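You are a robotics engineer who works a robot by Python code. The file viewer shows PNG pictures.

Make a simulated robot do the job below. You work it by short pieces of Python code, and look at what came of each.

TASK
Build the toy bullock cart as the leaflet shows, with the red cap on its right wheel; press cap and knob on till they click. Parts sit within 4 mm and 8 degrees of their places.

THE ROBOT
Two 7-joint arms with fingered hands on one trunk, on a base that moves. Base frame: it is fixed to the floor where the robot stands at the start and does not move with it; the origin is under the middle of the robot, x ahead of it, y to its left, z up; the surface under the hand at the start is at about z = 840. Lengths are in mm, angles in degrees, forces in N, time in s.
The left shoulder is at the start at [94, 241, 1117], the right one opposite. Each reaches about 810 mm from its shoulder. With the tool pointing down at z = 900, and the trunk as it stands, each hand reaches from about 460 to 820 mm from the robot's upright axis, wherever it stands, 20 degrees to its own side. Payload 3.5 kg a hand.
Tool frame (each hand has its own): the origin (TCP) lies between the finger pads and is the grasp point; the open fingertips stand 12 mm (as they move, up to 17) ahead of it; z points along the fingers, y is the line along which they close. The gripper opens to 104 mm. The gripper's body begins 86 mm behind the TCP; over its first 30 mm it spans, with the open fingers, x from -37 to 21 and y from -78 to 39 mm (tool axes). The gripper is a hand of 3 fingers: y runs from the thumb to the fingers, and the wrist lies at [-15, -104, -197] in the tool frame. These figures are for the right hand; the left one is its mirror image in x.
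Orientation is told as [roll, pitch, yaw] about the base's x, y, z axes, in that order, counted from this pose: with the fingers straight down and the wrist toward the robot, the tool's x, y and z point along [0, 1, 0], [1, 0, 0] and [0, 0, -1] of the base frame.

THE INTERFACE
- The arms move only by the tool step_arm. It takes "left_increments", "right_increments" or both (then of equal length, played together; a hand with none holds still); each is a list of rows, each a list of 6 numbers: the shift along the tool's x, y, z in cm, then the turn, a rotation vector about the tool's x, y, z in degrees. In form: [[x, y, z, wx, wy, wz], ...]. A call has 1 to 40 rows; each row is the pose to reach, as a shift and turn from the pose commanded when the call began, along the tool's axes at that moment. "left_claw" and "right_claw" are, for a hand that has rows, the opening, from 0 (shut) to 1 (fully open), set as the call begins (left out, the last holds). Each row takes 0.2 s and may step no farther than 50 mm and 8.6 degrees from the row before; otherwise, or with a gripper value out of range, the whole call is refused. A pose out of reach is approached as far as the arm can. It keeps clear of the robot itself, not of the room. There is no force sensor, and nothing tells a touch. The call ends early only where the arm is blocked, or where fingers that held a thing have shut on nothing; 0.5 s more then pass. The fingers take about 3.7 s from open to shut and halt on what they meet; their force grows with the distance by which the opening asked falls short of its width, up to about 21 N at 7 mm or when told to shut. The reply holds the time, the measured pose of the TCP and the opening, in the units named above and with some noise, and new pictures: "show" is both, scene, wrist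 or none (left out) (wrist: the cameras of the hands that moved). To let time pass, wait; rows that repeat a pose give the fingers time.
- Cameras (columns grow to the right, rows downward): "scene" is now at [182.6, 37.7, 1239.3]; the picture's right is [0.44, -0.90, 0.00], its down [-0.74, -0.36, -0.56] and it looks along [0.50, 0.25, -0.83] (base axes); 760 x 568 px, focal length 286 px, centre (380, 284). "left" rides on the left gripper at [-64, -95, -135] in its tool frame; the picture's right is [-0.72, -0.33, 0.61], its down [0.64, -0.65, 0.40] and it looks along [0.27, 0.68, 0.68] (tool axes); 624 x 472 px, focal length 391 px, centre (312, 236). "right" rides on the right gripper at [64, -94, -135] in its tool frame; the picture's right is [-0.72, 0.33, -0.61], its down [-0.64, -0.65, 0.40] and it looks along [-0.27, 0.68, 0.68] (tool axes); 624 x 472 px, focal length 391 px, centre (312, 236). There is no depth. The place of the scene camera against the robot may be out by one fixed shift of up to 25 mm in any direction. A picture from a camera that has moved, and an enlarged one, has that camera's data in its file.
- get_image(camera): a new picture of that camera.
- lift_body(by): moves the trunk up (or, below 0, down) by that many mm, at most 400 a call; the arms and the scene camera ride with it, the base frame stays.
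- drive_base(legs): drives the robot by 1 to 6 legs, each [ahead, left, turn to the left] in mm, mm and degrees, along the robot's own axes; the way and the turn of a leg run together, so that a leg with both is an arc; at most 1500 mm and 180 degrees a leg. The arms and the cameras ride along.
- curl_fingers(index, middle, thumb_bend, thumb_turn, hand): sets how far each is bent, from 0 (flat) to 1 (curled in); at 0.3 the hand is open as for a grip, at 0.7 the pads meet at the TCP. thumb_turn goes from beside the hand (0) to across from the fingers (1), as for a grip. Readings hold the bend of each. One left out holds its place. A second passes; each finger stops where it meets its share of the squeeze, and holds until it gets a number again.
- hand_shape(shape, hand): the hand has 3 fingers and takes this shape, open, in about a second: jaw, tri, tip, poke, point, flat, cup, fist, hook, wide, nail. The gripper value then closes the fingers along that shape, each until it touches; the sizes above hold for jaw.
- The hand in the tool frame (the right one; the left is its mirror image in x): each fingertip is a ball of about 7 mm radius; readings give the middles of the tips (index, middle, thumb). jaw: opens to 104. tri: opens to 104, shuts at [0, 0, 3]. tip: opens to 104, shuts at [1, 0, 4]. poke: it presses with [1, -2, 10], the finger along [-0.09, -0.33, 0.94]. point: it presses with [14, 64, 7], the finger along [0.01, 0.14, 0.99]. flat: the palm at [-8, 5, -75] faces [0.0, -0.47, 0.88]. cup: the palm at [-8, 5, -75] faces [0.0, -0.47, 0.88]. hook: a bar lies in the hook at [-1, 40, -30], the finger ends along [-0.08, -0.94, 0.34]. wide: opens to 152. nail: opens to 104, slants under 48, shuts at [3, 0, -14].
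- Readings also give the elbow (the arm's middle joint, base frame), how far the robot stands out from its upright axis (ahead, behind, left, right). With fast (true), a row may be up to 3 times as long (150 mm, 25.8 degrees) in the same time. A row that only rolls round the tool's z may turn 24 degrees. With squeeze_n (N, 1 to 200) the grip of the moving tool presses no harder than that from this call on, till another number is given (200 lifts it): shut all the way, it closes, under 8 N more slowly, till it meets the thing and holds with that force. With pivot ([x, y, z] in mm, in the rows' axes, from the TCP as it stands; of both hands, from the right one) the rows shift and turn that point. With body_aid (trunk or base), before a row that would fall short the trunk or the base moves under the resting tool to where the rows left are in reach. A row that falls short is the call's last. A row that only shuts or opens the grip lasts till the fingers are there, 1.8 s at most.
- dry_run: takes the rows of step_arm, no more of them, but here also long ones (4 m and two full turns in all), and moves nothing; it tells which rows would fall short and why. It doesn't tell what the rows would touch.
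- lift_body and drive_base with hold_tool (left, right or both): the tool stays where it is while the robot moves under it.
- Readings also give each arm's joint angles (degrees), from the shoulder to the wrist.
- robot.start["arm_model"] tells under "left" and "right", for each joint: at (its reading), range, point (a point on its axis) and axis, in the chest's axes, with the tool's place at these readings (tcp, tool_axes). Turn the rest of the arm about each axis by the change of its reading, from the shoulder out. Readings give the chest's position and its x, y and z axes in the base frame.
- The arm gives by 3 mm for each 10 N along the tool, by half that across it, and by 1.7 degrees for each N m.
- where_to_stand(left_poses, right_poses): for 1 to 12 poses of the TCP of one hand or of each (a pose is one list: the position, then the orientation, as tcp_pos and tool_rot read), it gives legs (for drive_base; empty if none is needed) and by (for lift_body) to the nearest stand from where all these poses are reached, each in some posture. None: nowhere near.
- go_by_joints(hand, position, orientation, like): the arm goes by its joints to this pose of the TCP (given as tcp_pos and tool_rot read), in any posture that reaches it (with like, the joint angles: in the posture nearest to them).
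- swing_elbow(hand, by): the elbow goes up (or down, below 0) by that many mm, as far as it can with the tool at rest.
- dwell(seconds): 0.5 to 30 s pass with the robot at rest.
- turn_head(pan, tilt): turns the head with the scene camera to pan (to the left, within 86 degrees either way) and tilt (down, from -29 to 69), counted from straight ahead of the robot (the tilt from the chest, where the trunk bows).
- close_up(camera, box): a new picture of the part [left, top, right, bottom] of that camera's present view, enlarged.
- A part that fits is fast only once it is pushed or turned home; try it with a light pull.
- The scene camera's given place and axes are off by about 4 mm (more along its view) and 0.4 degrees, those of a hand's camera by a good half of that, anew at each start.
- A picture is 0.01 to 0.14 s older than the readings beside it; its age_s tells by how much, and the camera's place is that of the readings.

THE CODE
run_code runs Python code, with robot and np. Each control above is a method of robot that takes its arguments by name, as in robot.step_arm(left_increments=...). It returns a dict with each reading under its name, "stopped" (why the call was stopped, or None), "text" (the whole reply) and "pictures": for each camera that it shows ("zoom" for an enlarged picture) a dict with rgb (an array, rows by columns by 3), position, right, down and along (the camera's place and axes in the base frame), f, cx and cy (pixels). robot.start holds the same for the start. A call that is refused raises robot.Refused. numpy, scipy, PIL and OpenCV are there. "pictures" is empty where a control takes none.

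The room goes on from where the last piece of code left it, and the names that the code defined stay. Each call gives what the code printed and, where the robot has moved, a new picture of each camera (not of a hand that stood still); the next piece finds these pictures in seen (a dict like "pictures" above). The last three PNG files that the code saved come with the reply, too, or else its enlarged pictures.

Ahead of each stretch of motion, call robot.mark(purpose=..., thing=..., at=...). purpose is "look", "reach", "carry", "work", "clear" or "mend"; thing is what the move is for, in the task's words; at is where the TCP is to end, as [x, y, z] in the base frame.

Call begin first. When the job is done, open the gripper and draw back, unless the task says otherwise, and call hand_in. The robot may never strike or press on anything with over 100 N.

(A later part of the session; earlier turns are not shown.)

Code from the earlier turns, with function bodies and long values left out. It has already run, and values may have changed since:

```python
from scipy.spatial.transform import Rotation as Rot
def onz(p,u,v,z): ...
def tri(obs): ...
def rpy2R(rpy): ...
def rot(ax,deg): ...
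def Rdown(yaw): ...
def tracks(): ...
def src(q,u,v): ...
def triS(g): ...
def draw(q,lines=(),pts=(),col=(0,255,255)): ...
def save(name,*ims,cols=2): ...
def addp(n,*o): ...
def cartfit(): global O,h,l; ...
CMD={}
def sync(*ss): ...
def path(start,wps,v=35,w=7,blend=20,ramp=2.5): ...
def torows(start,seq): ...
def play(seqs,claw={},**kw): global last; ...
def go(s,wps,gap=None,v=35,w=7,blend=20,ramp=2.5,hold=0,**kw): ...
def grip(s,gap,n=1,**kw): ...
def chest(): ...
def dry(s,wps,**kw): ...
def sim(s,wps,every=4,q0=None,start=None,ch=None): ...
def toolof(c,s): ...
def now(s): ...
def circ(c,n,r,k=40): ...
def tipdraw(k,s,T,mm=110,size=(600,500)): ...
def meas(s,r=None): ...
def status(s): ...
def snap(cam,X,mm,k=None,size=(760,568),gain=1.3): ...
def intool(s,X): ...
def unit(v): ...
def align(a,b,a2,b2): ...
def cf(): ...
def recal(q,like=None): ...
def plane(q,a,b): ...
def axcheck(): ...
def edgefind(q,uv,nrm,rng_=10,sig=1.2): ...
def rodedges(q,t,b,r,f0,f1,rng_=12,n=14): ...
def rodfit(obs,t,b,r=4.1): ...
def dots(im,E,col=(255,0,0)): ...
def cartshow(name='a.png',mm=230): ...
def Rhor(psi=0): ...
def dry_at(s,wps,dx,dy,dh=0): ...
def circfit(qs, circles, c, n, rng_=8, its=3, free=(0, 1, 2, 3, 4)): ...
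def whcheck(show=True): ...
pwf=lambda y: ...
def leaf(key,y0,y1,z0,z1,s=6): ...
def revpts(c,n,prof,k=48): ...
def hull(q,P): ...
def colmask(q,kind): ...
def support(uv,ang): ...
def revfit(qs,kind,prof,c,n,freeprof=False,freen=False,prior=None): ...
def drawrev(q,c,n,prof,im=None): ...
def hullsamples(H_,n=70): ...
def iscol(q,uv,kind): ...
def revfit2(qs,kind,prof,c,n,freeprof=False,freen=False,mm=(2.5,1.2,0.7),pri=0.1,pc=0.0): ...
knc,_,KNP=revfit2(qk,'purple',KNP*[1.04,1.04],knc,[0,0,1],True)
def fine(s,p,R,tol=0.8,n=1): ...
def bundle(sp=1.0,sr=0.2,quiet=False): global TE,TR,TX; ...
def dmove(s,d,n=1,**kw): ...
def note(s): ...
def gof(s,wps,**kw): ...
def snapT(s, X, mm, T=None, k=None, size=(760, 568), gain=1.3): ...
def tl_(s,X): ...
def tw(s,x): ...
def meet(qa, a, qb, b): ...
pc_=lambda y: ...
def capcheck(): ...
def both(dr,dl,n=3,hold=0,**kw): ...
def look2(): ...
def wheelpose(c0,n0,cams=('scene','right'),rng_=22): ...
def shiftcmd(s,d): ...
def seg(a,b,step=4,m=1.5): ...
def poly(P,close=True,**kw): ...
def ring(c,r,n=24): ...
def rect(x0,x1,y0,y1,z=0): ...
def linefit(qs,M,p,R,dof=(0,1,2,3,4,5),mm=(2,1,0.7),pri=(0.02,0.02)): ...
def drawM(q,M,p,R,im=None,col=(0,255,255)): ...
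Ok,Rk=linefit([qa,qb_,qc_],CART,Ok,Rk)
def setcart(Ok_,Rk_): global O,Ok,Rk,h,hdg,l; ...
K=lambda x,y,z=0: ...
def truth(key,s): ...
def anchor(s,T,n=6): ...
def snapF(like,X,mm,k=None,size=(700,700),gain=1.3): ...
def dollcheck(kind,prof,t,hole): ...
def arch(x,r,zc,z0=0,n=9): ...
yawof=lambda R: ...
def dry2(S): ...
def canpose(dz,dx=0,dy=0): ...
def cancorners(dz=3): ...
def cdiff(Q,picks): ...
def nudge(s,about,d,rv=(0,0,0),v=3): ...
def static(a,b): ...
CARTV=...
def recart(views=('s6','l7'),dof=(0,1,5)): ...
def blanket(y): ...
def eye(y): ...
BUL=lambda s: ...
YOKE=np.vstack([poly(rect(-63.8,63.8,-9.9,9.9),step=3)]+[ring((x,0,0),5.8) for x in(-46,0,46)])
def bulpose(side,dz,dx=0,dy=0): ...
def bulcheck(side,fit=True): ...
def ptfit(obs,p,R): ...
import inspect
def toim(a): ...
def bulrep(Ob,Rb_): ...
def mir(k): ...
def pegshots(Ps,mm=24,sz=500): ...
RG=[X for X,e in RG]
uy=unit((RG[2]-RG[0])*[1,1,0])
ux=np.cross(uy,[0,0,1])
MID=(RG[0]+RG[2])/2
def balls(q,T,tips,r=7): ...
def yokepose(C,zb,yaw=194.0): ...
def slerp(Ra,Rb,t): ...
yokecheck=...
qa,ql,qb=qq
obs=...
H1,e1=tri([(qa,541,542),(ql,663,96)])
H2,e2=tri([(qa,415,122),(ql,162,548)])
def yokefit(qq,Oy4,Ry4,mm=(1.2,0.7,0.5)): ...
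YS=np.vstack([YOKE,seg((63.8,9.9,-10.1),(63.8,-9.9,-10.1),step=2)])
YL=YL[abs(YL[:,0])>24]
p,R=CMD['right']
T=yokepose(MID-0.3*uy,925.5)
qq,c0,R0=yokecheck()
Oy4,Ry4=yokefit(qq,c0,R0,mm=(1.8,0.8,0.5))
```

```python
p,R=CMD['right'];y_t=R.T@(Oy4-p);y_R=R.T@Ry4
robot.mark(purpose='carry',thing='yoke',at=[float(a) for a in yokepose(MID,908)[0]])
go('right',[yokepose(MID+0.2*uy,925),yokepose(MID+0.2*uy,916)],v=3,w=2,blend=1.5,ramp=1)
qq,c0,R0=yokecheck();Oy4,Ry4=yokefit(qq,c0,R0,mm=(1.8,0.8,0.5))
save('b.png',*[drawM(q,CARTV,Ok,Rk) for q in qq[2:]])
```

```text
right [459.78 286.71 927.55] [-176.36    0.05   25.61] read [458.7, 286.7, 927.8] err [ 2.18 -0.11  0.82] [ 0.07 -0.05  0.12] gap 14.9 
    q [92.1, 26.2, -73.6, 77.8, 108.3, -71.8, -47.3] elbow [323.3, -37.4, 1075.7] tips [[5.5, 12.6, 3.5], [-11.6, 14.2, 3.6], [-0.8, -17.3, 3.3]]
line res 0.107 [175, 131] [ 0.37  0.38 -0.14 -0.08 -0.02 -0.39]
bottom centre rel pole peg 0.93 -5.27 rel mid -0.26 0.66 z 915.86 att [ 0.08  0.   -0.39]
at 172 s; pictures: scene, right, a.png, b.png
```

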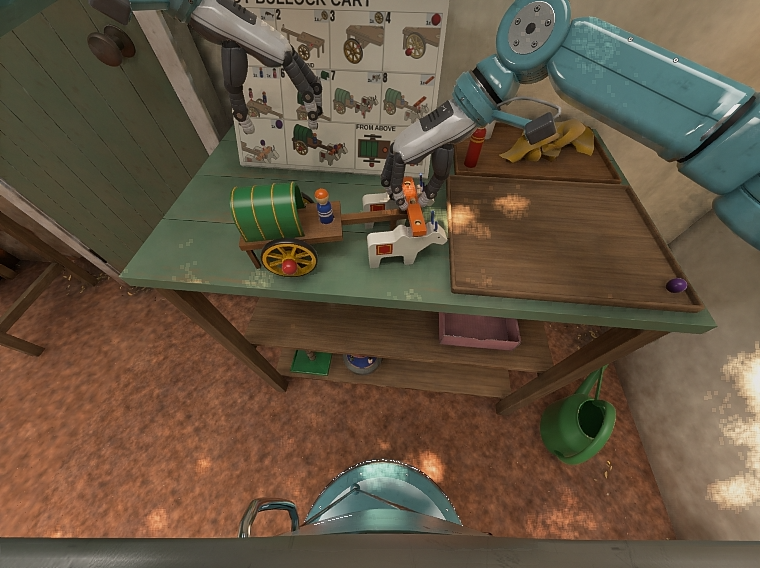

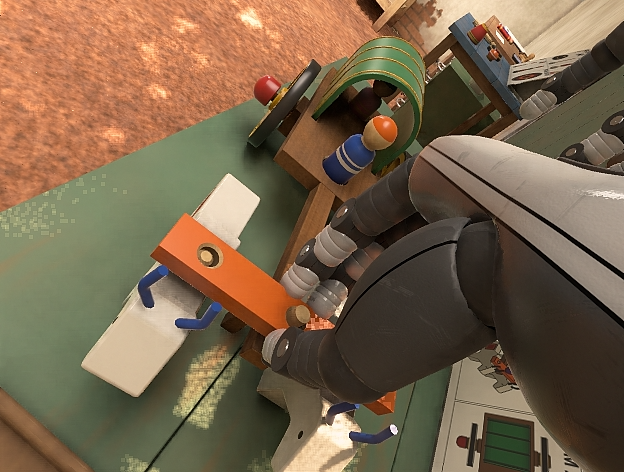

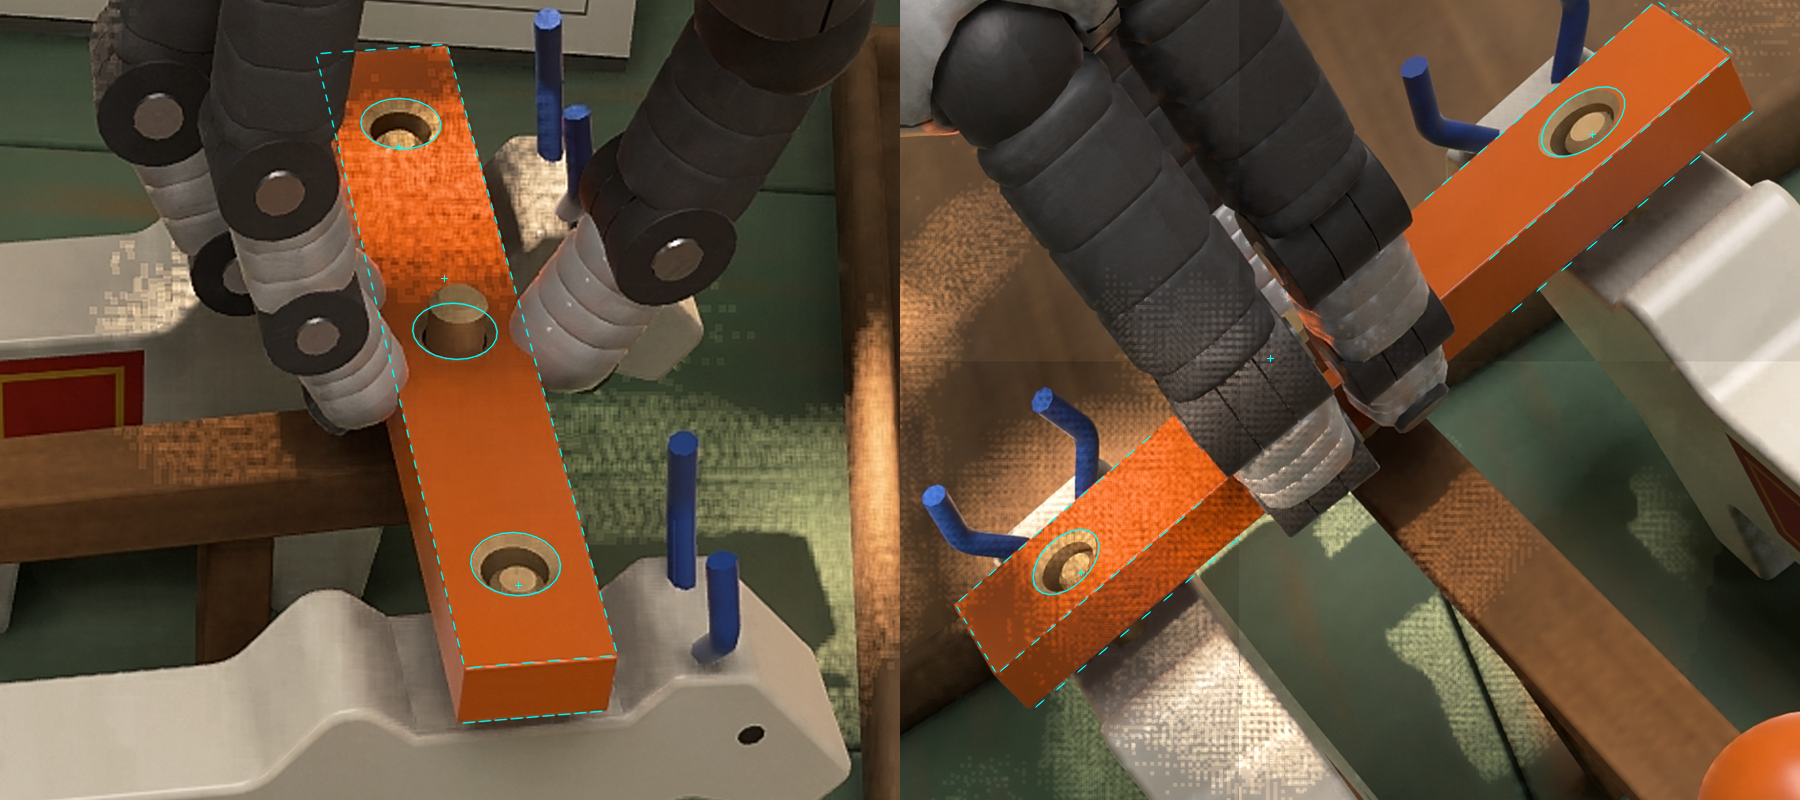

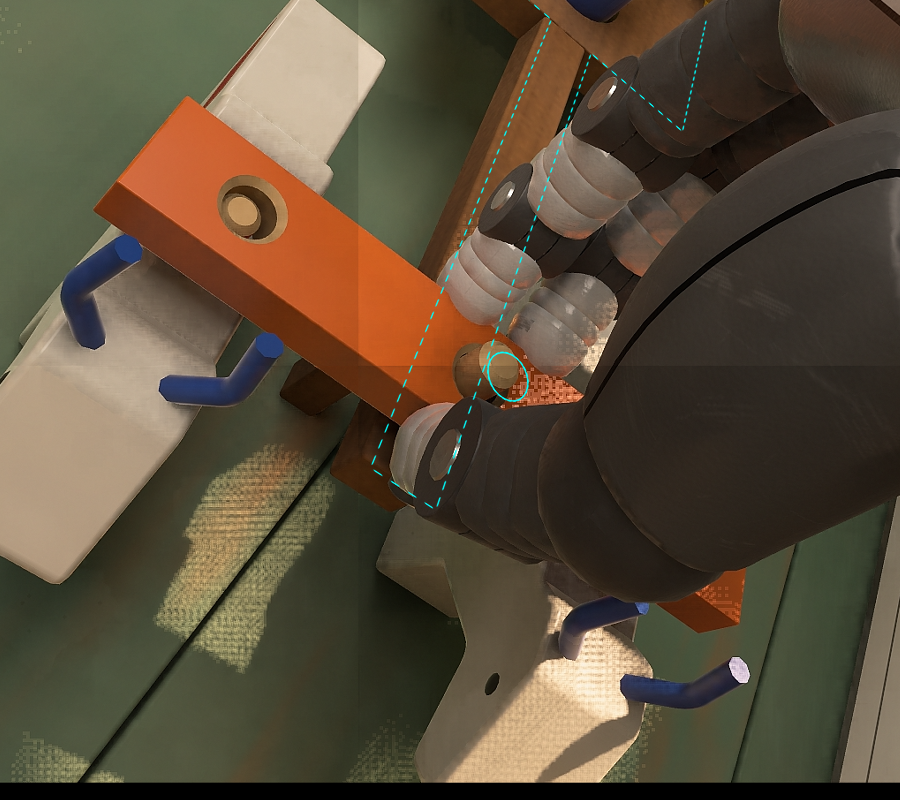

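```python
dmove('right',np.array([0,0,-7.4])-0.3*uy,3)
robot.mark(purpose='clear',thing='yoke',at=[float(a) for a in CMD['right'][0]+[0,0,50]])
grip('right',34)
qq,c0,R0=yokecheck();Oy4,Ry4=yokefit(qq,c0,R0,mm=(1.8,0.8,0.5))
qk=snapF('s6',knc+[0,0,10],45,size=(600,600),gain=1.5)
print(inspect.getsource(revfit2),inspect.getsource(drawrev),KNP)
save('b.png',qk)
```

```text
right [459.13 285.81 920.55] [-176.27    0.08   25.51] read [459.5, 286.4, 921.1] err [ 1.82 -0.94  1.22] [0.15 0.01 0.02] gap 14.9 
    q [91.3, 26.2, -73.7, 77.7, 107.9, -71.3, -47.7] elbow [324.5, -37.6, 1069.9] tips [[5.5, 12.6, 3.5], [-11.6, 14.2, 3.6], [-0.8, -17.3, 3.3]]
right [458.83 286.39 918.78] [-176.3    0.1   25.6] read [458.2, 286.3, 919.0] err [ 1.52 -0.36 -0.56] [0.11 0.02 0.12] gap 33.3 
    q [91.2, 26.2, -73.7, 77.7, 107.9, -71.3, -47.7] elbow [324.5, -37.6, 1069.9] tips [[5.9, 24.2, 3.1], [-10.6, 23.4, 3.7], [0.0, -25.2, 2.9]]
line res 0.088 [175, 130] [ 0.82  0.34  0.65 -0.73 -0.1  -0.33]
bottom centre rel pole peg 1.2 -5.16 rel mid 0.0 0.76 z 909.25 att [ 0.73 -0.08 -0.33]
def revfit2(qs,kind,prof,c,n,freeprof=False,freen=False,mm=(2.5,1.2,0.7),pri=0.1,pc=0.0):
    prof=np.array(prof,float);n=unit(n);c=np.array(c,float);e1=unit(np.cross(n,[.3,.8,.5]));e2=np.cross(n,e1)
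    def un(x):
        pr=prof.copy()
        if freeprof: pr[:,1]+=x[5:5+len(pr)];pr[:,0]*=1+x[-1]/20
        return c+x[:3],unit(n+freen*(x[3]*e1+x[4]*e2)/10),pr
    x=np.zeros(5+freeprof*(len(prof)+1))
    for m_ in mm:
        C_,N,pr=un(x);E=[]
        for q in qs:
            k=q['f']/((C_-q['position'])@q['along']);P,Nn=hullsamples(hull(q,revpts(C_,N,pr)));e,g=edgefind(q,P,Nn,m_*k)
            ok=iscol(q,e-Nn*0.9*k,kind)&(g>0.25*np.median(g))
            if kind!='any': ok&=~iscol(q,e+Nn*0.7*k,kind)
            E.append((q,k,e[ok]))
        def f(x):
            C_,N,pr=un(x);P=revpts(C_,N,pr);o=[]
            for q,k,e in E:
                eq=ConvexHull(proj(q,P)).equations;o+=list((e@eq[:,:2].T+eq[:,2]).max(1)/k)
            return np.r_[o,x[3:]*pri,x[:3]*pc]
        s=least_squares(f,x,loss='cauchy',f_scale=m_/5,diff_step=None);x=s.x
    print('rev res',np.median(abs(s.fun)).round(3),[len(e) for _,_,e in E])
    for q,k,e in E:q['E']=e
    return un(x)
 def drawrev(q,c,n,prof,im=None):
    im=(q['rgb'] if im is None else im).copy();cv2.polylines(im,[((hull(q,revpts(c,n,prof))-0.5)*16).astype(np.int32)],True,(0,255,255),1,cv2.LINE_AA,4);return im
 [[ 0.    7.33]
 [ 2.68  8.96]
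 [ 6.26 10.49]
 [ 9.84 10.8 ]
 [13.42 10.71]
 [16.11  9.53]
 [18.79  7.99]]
at 175 s; pictures: scene, right, a.png, b.png
```

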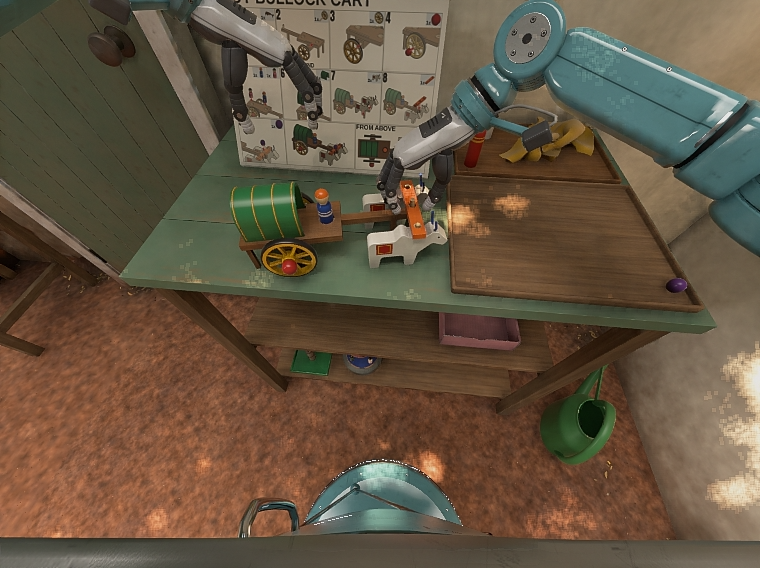

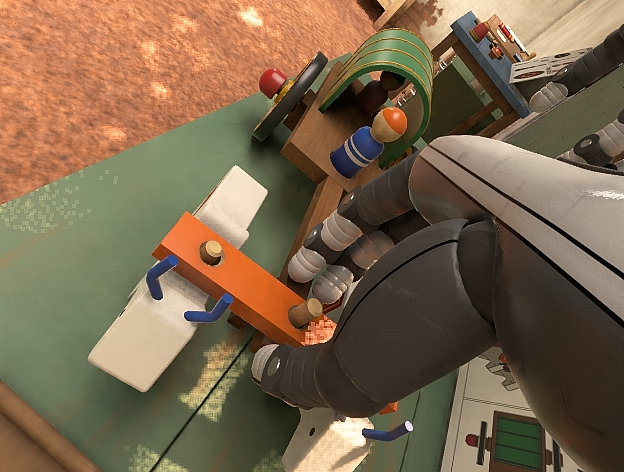

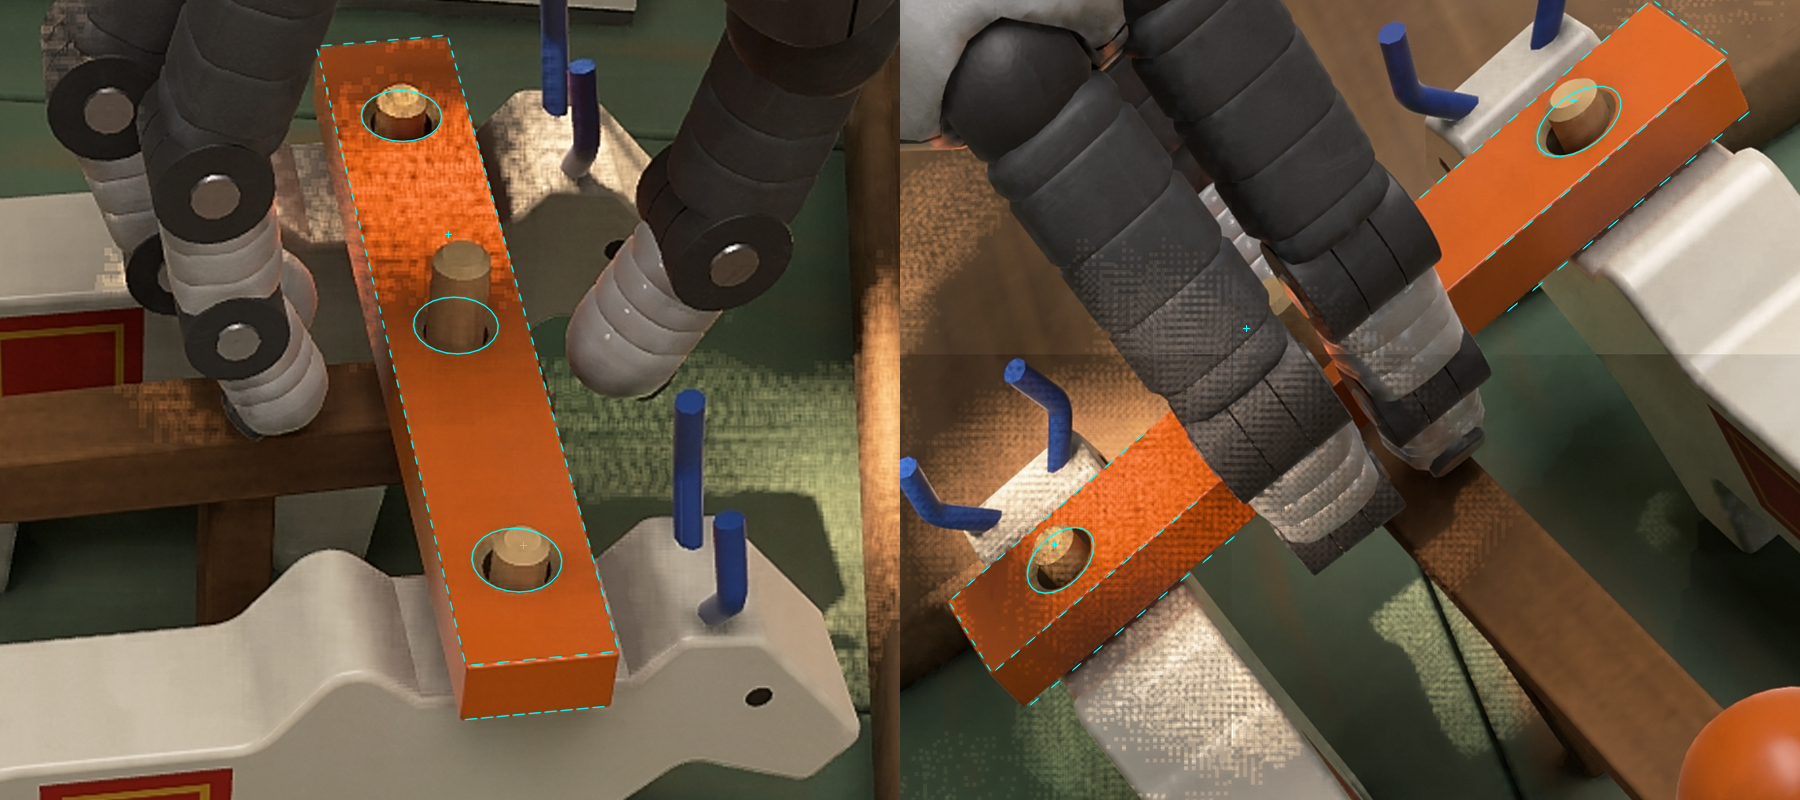

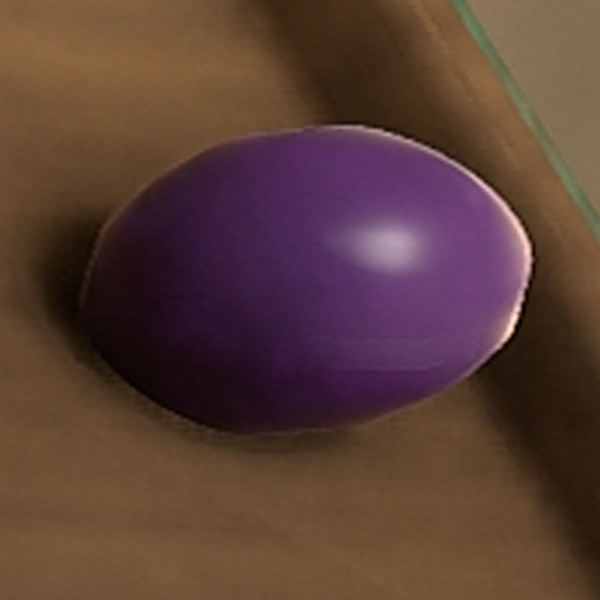

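```python
p,R=CMD['right']
for yw in (100,80,60,40):
    Rg=Rdown(yw);Pg=knc+[0,0,15]-Rg@[-1.8,0,0]
    wps=[(p+[0,0,30],R),(p+[0,0,65],R),(Pg+[0,30,85],Rg),(Pg+[0,0,25],Rg)]
    print(yw,dry2({'right':path(CMD['right'],wps+[(Pg,Rg)],35,7,16)}))
am=robot.start['arm_model']['right'];print(str(am)[:900])
q=snapF('s6',knc,160,size=(800,700),gain=1.4)
save('a.png',draw(q,[circ(knc+[0,0,8],[0,0,1],r_) for r_ in (30,40,50)],[knc]))
```

```text
32 right hand would fall short: row 13, 14, 15, 16, 17, 18, 19, 20, 21, 22, 23, 24, 25, 26, 27, 28, 29, 30, 31, 32 (row 13: joint 5, 6 at its end (1 is at the shoulder); short by 13.0 mm and 6.0 degrees; another posture of the arm reaches the last pose; with body_aid the robot looks for a place from which the rows are in reach)
100 False
32 right hand would fall short: row 15, 16, 17, 18, 19, 20, 21, 22, 23, 24, 25, 26, 27, 28, 29, 30, 31, 32 (row 15: joint 5, 6 at its end (1 is at the shoulder); short by 17.0 mm and 8.0 degrees; another posture of the arm reaches the last pose; with body_aid the robot looks for a place from which the rows are in reach)
80 False
32 right hand would fall short: row 17, 18, 19, 20, 21, 22 (row 17: joint 5, 6 at its end (1 is at the shoulder); short by 7.0 mm and 3.0 degrees; another posture of the arm reaches the last pose; with body_aid the robot looks for a place from which the rows are in reach)
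60 False
32 right hand would fall short: row 28, 29 (row 28: the arm would meet the robot's body; short by 13.0 mm and 6.0 degrees; another posture of the arm reaches the last pose; with body_aid the robot looks for a place from which the rows are in reach)
40 False
{'at': [107.73, 18.61, -49.67, 89.66, 57.03, -115.17, 52.72], 'range': [[-66.0, 170.0], [-23.0, 147.0], [-147.0, 147.0], [2.0, 144.0], [-164.0, 164.0], [-115.0, 115.0], [-172.0, 172.0]], 'point': [[20.0, -173.5, 0.0], [20.0, -240.5, 0.0], [101.7, -269.4, 26.1], [293.2, -316.0, 106.9], [322.7, -261.1, 176.7], [330.3, -124.7, 307.8], [371.7, -124.7, 271.6]], 'axis': [[0.0, -1.0, 0.0], [0.3045, 0.0, -0.9525], [0.9027, -0.3192, 0.2886], [-0.4289, -0.6133, 0.6632], [0.04, 0.7206, 0.6922], [0.5237, -0.6051, 0.5996], [0.7531, -0.0001, -0.6579]], 'slides': [False, False, False, False, False, False, False], 'tcp': [473.1, -109.6, 136.2], 'tool_axes': [[-0.0004, 1.0, -0.0006], [0.9786, 0.0005, 0.2056], [0.2056, -0.0005, -0.9786]]}
at 175 s; pictures: scene, a.png
```

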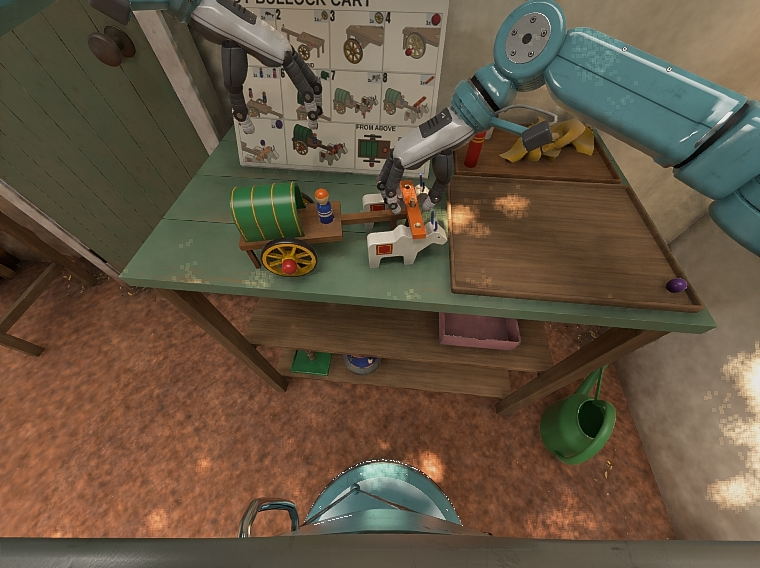

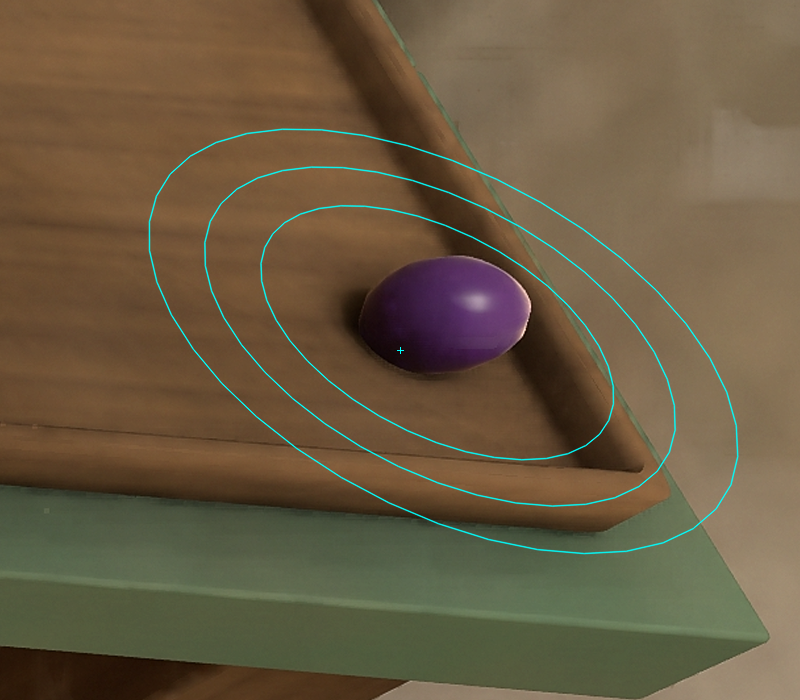

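```python
for yw in (32,25,15):
    Rg=Rdown(yw);Pg=knc+[0,0,15]-Rg@[-1.8,0,0]
    wps=[(p+[0,0,30],R),(p+[0,0,65],R),(Pg+[25,60,85],Rg),(Pg+[0,0,25],Rg)]
    print(yw,dry2({'right':path(CMD['right'],wps+[(Pg,Rg)],35,7,16)}))
for z in (853,856,859):
    print(z,[ (onz(q,u,v,z)-knc).round(1) for u,v in [(642,470),(400,456),(200,442),(668,492),(380,0)]])
print(onz(q,605,531,840.6)-knc,onz(q,200,502,840.6)-knc,onz(q,590,466,845)-knc,onz(q,305,0,845)-knc)
ql=snapF('l7',knc,160,size=(800,700),gain=1.4)
save('a.png',draw(ql,[circ(knc+[0,0,8],[0,0,1],r_) for r_ in (30,40,50)],[knc]))
```

```text
33 right hand would fall short: row 28, 29, 30 (row 28: the arm would meet the robot's body; short by 7.0 mm and 3.0 degrees; another posture of the arm reaches the last pose; with body_aid the robot looks for a place from which the rows are in reach)
32 False
33 right hand would fall short: row 28, 29, 30 (row 28: the arm would meet the robot's body; short by 6.0 mm and 3.0 degrees; another posture of the arm reaches the last pose; with body_aid the robot looks for a place from which the rows are in reach)
25 False
33 right hand would fall short: row 29 (row 29: the arm would meet the robot's body; short by 22.0 mm and 6.0 degrees; another posture of the arm reaches the last pose; with body_aid the robot looks for a place from which the rows are in reach)
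15 False
853 [array([-29.4, -24.5,   8. ]), array([-31.9,  19.3,   8. ]), array([-33.3,  55.6,   8. ]), array([-33.9, -26.9,   8. ]), array([ 89.8, -26.4,   8. ])]
856 [array([-31.6, -20.9,  11. ]), array([-34. ,  22.6,  11. ]), array([-35.5,  58.6,  11. ]), array([-36.1, -23.3,  11. ]), array([ 86.7, -22.8,  11. ])]
859 [array([-33.8, -17.3,  14. ]), array([-36.2,  25.8,  14. ]), array([-37.7,  61.5,  14. ]), array([-38.2, -19.7,  14. ]), array([ 83.5, -19.2,  14. ])]
[-35.65 -25.64  -4.36] [-38.65  48.67  -4.36] [-23.86 -24.56   0.04] [ 96.19 -19.51   0.04]
Traceback (most recent call last):
  File "code143", line 9, in <module>
    ql=snapF('l7',knc,160,size=(800,700),gain=1.4)
  File "code88", line 12, in snapF
    q=snap(V[like]['cam'],X,mm*1.04,k,size,gain);v=V[q['key']];d=np.linalg.norm(v['position']-V[like]['position'])
  File "code29", line 6, in snap
    V[key]=mosaic(cam,k,[u-px/2-1,v-py/2-1,u+px/2+2,v+py/2+2]);V[key]['hd']=hd if abs(hd)>3 else 0
           ~~~~~~^^^^^^^^^^^^^^^^^^^^^^^^^^^^^^^^^^^^^^^^^^^^^
  File "code15", line 12, in mosaic
    out=np.zeros(((y1-y0)*k,(x1-x0)*k,3),np.uint8);w=Wd/k;hh=H/k
ValueError: negative dimensions are not allowed
at 175 s; pictures: scene
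```

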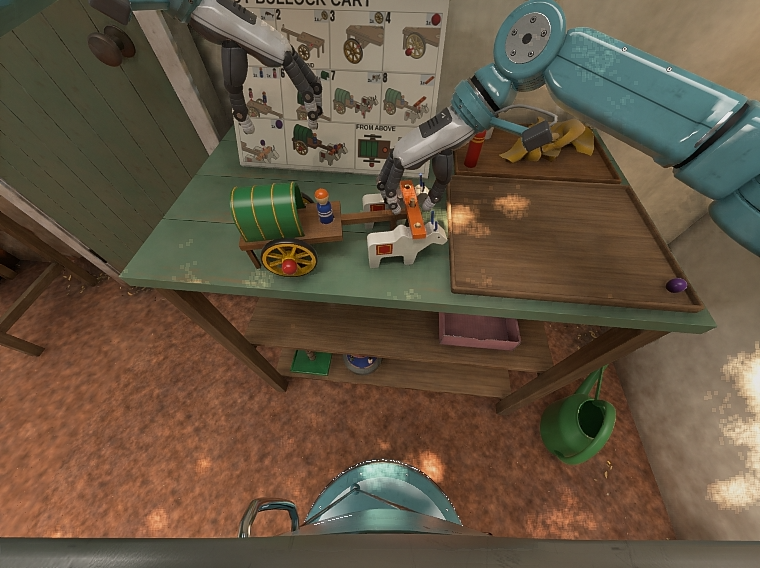

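```python
for yw,tl in ((20,4),(10,4),(0,4),(-8,4),(0,0)):
    Rg=Rdown(yw)@rot([1,0,0],tl);Pg=knc+[0,0,11]-Rg@[-1.8,0,3.5]
    wps=[(p+[0,0,30],R),(p+[0,0,65],R),(np.array([480,60,960]),Rdown(35)),(Pg+[15,15,60],Rg),(Pg+[0,0,25],Rg)]
    print(yw,tl,dry2({'right':path(CMD['right'],wps+[(Pg,Rg)],35,7,16)}))
```

```text
37 right hand would fall short: row 18, 19, 20, 21, 22, 28, 29, 30, 31, 32, 33, 34, 35 (row 18: joint 5, 6 at its end (1 is at the shoulder); short by 5.0 mm and 3.0 degrees; another posture of the arm reaches the last pose; with body_aid the robot looks for a place from which the rows are in reach)
20 4 False
37 right hand would fall short: row 18, 19, 20, 21, 22, 28, 29, 30, 31, 32, 33, 34, 37 (row 18: joint 5, 6 at its end (1 is at the shoulder); short by 5.0 mm and 3.0 degrees; the last pose is in reach with the trunk moved by -50.0 mm; with body_aid the robot looks for a place from which the rows are in reach)
10 4 False
37 right hand would fall short: row 18, 19, 20, 21, 22, 28, 29, 30, 31, 32, 33, 34, 37 (row 18: joint 5, 6 at its end (1 is at the shoulder); short by 5.0 mm and 3.0 degrees; the last pose is in reach with the trunk moved by -100.0 mm; with body_aid the robot looks for a place from which the rows are in reach)
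0 4 False
38 right hand would fall short: row 18, 19, 20, 21, 22, 28, 29, 30, 31, 32, 33, 34, 37, 38 (row 18: joint 5, 6 at its end (1 is at the shoulder); short by 4.0 mm and 3.0 degrees; the last pose is in reach with the trunk moved by -100.0 mm; with body_aid the robot looks for a place from which the rows are in reach)
-8 4 False
37 right hand would fall short: row 18, 19, 20, 21, 22, 28, 29, 30, 31, 32, 33, 34, 35, 36 (row 18: joint 5, 6 at its end (1 is at the shoulder); short by 5.0 mm and 3.0 degrees; the last pose is in reach with the trunk moved by -50.0 mm; with body_aid the robot looks for a place from which the rows are in reach)
0 0 False
at 175 s; pictures: scene
```

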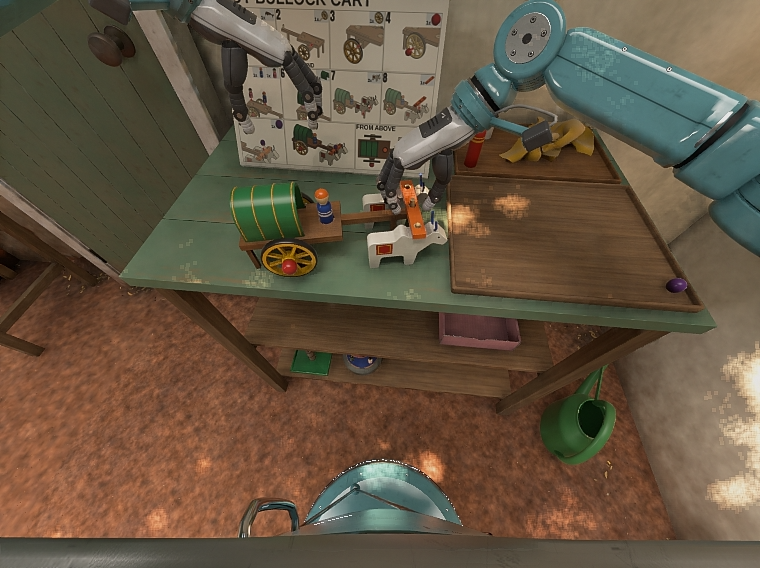

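```python
def dq(s,seq):
    r=robot.dry_run(**{s+'_increments':torows(CMD[s],seq[:40])});t=r['text'];return 'every row is in reach' in t,t
res=[]
for yw,tl in ((25,0),(10,0),(0,0),(0,-4),(15,4),(30,4),(45,0),(45,4)):
  for mid,my in (((470,200,975),30),((440,160,970),10),((500,160,960),30)):
    Rg=Rdown(yw)@rot([1,0,0],tl);Pg=knc+[0,0,11]-Rg@[-1.8,0,3.5]
    wps=[(p+[0,0,30],R),(p+[0,0,55],R),(np.array(mid),Rdown(max(my,yw))),(Pg+[5,25,45],Rg),(Pg+[0,0,22],Rg)]
    ok,t=dq('right',path(CMD['right'],wps+[(Pg,Rg)],35,7,16));i=t.find('short:');print(yw,tl,mid,my,ok,t[i:i+150] if not ok else '')
```

```text
25 0 (470, 200, 975) 30 False short: row 20, 21, 22, 23, 27, 28, 29, 30, 31, 32, 33, 34, 35, 36, 37, 38, 39, 40 (row 20: joint 5, 6 at its end (1 is at the shoulder); short by 3.0 
25 0 (440, 160, 970) 10 False short: row 26, 27, 28, 29, 30, 31, 32, 33, 34, 35, 36, 37, 38, 39 (row 26: the arm would meet the robot's body; short by 6.0 mm and 8.0 degrees; anoth
25 0 (500, 160, 960) 30 False short: row 16, 17, 18, 19, 20, 21, 22, 23, 24, 25, 26, 27, 28, 29, 30, 31, 32, 33, 34, 35, 36, 37 (row 16: the arm is stretched; short by 4.0 mm and 5
10 0 (470, 200, 975) 30 False short: row 20, 21, 22, 23, 27, 28, 29, 30, 31, 32, 33, 34, 35, 36, 37, 38, 39, 40 (row 20: joint 5 at its end (1 is at the shoulder); short by 3.0 mm 
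10 0 (440, 160, 970) 10 False short: row 27, 28, 29, 30, 31, 32, 33, 34, 35, 36, 37, 38, 39 (row 27: the arm would meet the robot's body; short by 7.0 mm and 9.0 degrees; another p
10 0 (500, 160, 960) 30 False short: row 16, 17, 18, 19, 20, 21, 22, 23, 24, 25, 26, 27, 28, 29, 30, 31, 32, 33, 34, 35, 36, 37 (row 16: the arm is stretched; short by 4.0 mm and 5
0 0 (470, 200, 975) 30 False short: row 20, 21, 22, 23, 27, 28, 29, 30, 31, 32, 33, 34, 35, 36, 37, 38, 39, 40 (row 20: joint 5 at its end (1 is at the shoulder); short by 3.0 mm 
0 0 (440, 160, 970) 10 False short: row 27, 28, 29, 30, 31, 32, 33, 34, 35, 36, 37, 38, 39 (row 27: the arm would meet the robot's body; short by 7.0 mm and 9.0 degrees; the last 
0 0 (500, 160, 960) 30 False short: row 16, 17, 18, 19, 20, 21, 22, 23, 24, 25, 26, 27, 28, 29, 30, 31, 32, 33, 34, 35, 36, 37, 39 (row 16: the arm is stretched; short by 5.0 mm a
0 -4 (470, 200, 975) 30 False short: row 20, 21, 22, 23, 27, 28, 29, 30, 31, 32, 33, 34, 35, 36, 37 (row 20: joint 5 at its end (1 is at the shoulder); short by 3.0 mm and 3.0 degr
0 -4 (440, 160, 970) 10 False short: row 27, 28, 29, 30, 31, 32, 33, 34, 35, 36 (row 27: the arm would meet the robot's body; short by 7.0 mm and 9.0 degrees; another posture of th
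0 -4 (500, 160, 960) 30 False short: row 16, 17, 18, 19, 20, 21, 22, 23, 24, 25, 26, 27, 28, 29, 30, 31, 32, 33, 34, 35, 36 (row 16: the arm is stretched; short by 5.0 mm and 6.0 d
15 4 (470, 200, 975) 30 False short: row 20, 21, 22, 23, 27, 28, 29, 30, 31, 32, 33, 34, 35, 36, 37, 38, 39, 40 (row 20: joint 5, 6 at its end (1 is at the shoulder); short by 3.0 
15 4 (440, 160, 970) 10 False short: row 26, 27, 28, 29, 30, 31, 32, 33, 34, 35, 36, 37, 38, 39 (row 26: the arm would meet the robot's body; short by 4.0 mm and 5.0 degrees; anoth
15 4 (500, 160, 960) 30 False short: row 16, 17, 18, 19, 20, 21, 22, 23, 24, 25, 26, 27, 28, 29, 30, 31, 32, 33, 34, 35 (row 16: the arm is stretched; short by 4.0 mm and 5.0 degre
30 4 (470, 200, 975) 30 False short: row 20, 21, 22, 23, 27, 28, 29, 30, 31, 32, 33, 34, 35, 36, 37, 38, 39, 40 (row 20: joint 5, 6 at its end (1 is at the shoulder); short by 3.0 
30 4 (440, 160, 970) 10 False short: row 26, 27, 28, 29, 30, 31, 32, 33, 34, 35, 36, 37, 38, 39 (row 26: the arm would meet the robot's body; short by 6.0 mm and 9.0 degrees; anoth
30 4 (500, 160, 960) 30 False short: row 16, 17, 18, 19, 20, 21, 22, 23, 24, 25, 26, 27, 28, 29, 30, 31, 32, 33, 34, 35, 36 (row 16: the arm is stretched; short by 4.0 mm and 5.0 d
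45 0 (470, 200, 975) 30 False short: row 19, 20, 26, 27, 28, 29, 30, 31, 32, 33, 34, 35, 36, 37, 38, 39, 40 (row 19: joint 5 at its end (1 is at the shoulder); short by 3.0 mm and 
45 0 (440, 160, 970) 10 False short: row 26, 27, 28, 29, 30, 31, 32, 33, 34, 35, 36, 37, 38, 39 (row 26: the arm would meet the robot's body; short by 6.0 mm and 9.0 degrees; anoth
45 0 (500, 160, 960) 30 False short: row 15, 16, 17, 18, 19, 20, 21, 22, 23, 24, 25, 26, 27, 28, 29, 30, 31, 32, 33, 34, 35, 36, 37, 38, 39 (row 15: the arm is stretched; short by 
45 4 (470, 200, 975) 30 False short: row 19, 20, 26, 27, 28, 29, 30, 31, 32, 33, 34, 35, 36, 37, 38, 39, 40 (row 19: joint 5 at its end (1 is at the shoulder); short by 3.0 mm and 
45 4 (440, 160, 970) 10 False short: row 26, 27, 28, 29, 30, 31, 32, 33, 34, 35, 36, 37, 38, 39 (row 26: the arm would meet the robot's body; short by 6.0 mm and 9.0 degrees; anoth
45 4 (500, 160, 960) 30 False short: row 15, 16, 17, 18, 19, 20, 21, 22, 23, 24, 25, 26, 27, 28, 29, 30, 31, 32, 33, 34, 35, 36 (row 15: the arm is stretched; short by 7.0 mm and 8
at 175 s; pictures: scene
```

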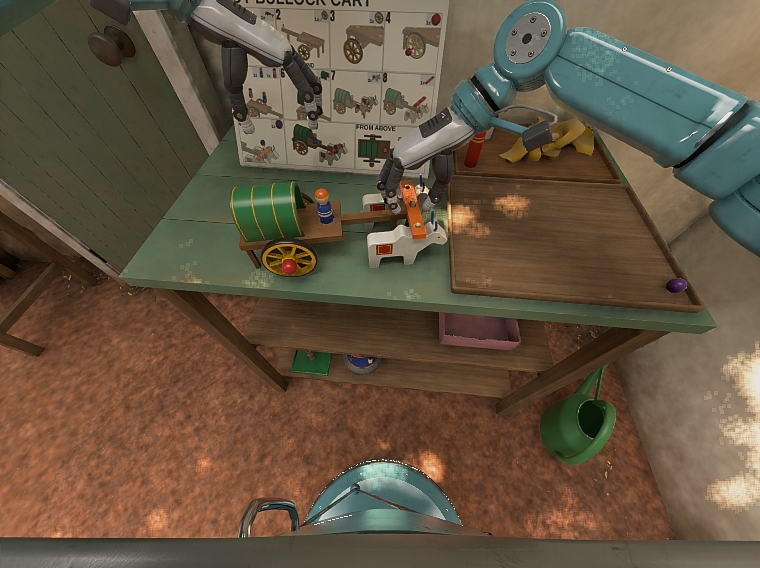

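```python
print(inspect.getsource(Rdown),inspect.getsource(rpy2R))
R0=np.array([[0,1,0],[1,0,0],[0,0,-1.]])
import types,builtins,dis
def gl(co):
    s={i.argval for i in dis.get_instructions(co) if i.opname=='LOAD_GLOBAL'}
    for c in co.co_consts:
        if isinstance(c,types.CodeType): s|=gl(c)
    return s
use={}
for n_,f_ in list(globals().items()):
    if isinstance(f_,types.FunctionType) and f_.__globals__ is globals():
        for g_ in gl(f_.__code__):
            if g_ in globals() and not callable(globals()[g_]) and not isinstance(globals()[g_],types.ModuleType): use.setdefault(g_,[]).append(n_)
print(use)
status('right')
for yw,tl_deg in ((45,3),(30,3),(15,3),(0,3)):
    Rg=Rdown(yw)@rot([1,0,0],tl_deg);Pg=knc+[0,0,11]-Rg@[-1.8,0,3.5]
    wps=[(p+[0,0,30],R),(p+[0,0,62],R),(Pg+[5,30,75],Rg),(Pg+[0,0,22],Rg)]
    print(yw,dry2({'right':path(CMD['right'],wps+[(Pg,Rg)],35,7,16)}))
```

```text
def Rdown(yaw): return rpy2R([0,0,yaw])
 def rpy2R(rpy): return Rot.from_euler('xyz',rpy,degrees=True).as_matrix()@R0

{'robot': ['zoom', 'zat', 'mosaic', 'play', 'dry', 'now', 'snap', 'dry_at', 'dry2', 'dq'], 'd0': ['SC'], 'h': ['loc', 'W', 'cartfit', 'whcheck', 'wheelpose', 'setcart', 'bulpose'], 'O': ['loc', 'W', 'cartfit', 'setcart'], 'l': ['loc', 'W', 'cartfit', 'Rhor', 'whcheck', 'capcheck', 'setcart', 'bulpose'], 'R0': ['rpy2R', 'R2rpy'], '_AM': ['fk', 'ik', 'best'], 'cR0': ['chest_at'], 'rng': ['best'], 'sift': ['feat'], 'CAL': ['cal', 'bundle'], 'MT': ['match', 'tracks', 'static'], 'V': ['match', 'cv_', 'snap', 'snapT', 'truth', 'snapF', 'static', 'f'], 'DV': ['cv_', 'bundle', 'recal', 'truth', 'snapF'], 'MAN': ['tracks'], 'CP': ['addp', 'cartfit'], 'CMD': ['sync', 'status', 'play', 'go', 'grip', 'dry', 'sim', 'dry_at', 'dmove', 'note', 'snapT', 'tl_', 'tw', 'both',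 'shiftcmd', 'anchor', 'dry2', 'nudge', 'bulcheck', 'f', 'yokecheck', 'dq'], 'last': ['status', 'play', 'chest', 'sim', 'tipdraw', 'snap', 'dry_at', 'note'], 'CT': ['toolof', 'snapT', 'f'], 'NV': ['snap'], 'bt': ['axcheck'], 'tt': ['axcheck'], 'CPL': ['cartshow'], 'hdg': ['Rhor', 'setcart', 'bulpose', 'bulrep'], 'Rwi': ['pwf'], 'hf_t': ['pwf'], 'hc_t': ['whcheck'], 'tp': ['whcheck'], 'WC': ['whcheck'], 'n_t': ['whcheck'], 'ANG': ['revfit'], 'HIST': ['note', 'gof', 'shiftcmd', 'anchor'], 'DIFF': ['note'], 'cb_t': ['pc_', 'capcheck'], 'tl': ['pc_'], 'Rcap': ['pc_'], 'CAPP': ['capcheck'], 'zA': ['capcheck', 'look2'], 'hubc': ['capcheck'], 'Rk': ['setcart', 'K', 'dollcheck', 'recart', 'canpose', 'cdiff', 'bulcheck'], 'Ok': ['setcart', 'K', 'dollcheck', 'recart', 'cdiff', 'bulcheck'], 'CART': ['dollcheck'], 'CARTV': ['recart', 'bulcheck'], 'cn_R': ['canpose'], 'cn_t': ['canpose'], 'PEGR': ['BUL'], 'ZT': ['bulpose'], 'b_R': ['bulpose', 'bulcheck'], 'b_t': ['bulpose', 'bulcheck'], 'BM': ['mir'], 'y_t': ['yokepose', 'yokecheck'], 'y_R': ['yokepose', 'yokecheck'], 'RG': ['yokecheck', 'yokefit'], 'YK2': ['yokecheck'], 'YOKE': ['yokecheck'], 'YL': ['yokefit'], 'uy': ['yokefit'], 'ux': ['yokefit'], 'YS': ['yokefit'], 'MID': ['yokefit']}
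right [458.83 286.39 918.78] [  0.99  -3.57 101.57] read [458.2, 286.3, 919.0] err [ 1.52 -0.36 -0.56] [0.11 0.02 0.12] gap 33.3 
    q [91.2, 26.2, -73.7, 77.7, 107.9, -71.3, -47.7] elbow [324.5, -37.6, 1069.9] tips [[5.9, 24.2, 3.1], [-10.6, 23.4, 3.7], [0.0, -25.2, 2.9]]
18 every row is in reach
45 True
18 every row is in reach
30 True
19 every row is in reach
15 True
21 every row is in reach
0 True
at 175 s; pictures: scene
```

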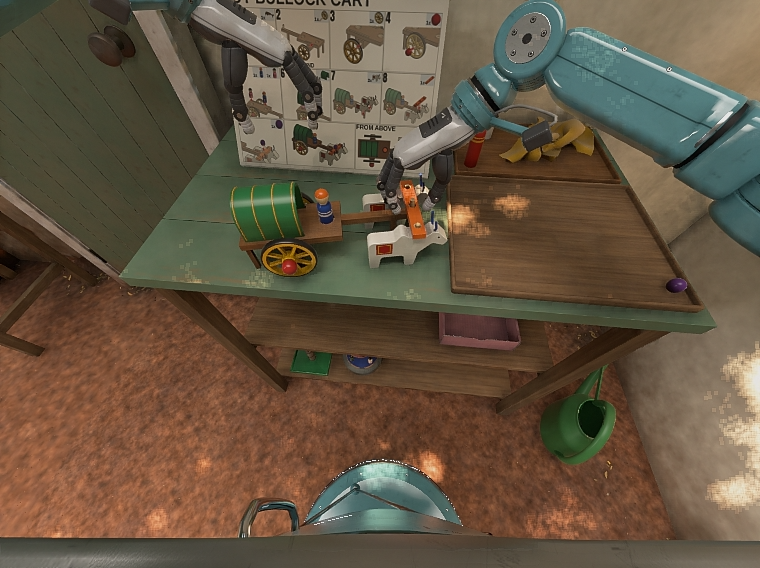

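```python
Rg=Rdown(30)@rot([1,0,0],2);Pg=knc+[0,0,11]-Rg@[-1.8,0,3.5]
wps=[(p+[0,0,30],R),(p+[0,0,62],R),(Pg+[5,30,75],Rg),(Pg+[0,0,24],Rg)]
robot.mark(purpose='reach',thing='knob',at=[float(a) for a in Pg])
gof('right',wps,gap=30,v=35,blend=16)
qa=snapF('s6',knc+[0,0,15],90,size=(900,800),gain=1.3);qb=snapT('right',knc+[0,0,15],90,size=(900,800),gain=1.1)
save('a.png',drawrev(qa,knc,np.array([0,0,1.]),KNP),drawrev(qb,knc,np.array([0,0,1.]),KNP))
_=recart();PP=K(192.3,0,23.3)
q1=snapF('s6',PP-[0,0,6],36,size=(700,700),gain=1.1);q2=snapF('l7',PP-[0,0,6],36,size=(700,700),gain=1.1)
save('b.png',draw(q1,[],[PP]),draw(q2,[],[PP]))
```

```text
right [ 397.68 -134.11  881.39] [-0.16  2.08 30.05] read [397.8, -133.3, 881.9] err [-0.78 -2.63 -2.07] [-0.18 -0.01  0.06] gap 30.2 
    q [83.6, 98.9, -80.3, 112.4, 96.4, -46.9, -12.4] elbow [55.7, -266.4, 1124.4] tips [[6.3, 21.8, 3.6], [-10.6, 21.4, 4.8], [-0.6, -22.4, 3.0]]
   rebased by [-0.16 -0.35 -0.04 -0.01 -0.    0.01]
line res 0.169 [208, 142] [ 0.23 -0.22 -0.11]
cart [412.28 471.7  906.28] 14.640898980880452 pitch/roll [0.45 0.49]
at 178 s; pictures: scene, right, a.png, b.png
```

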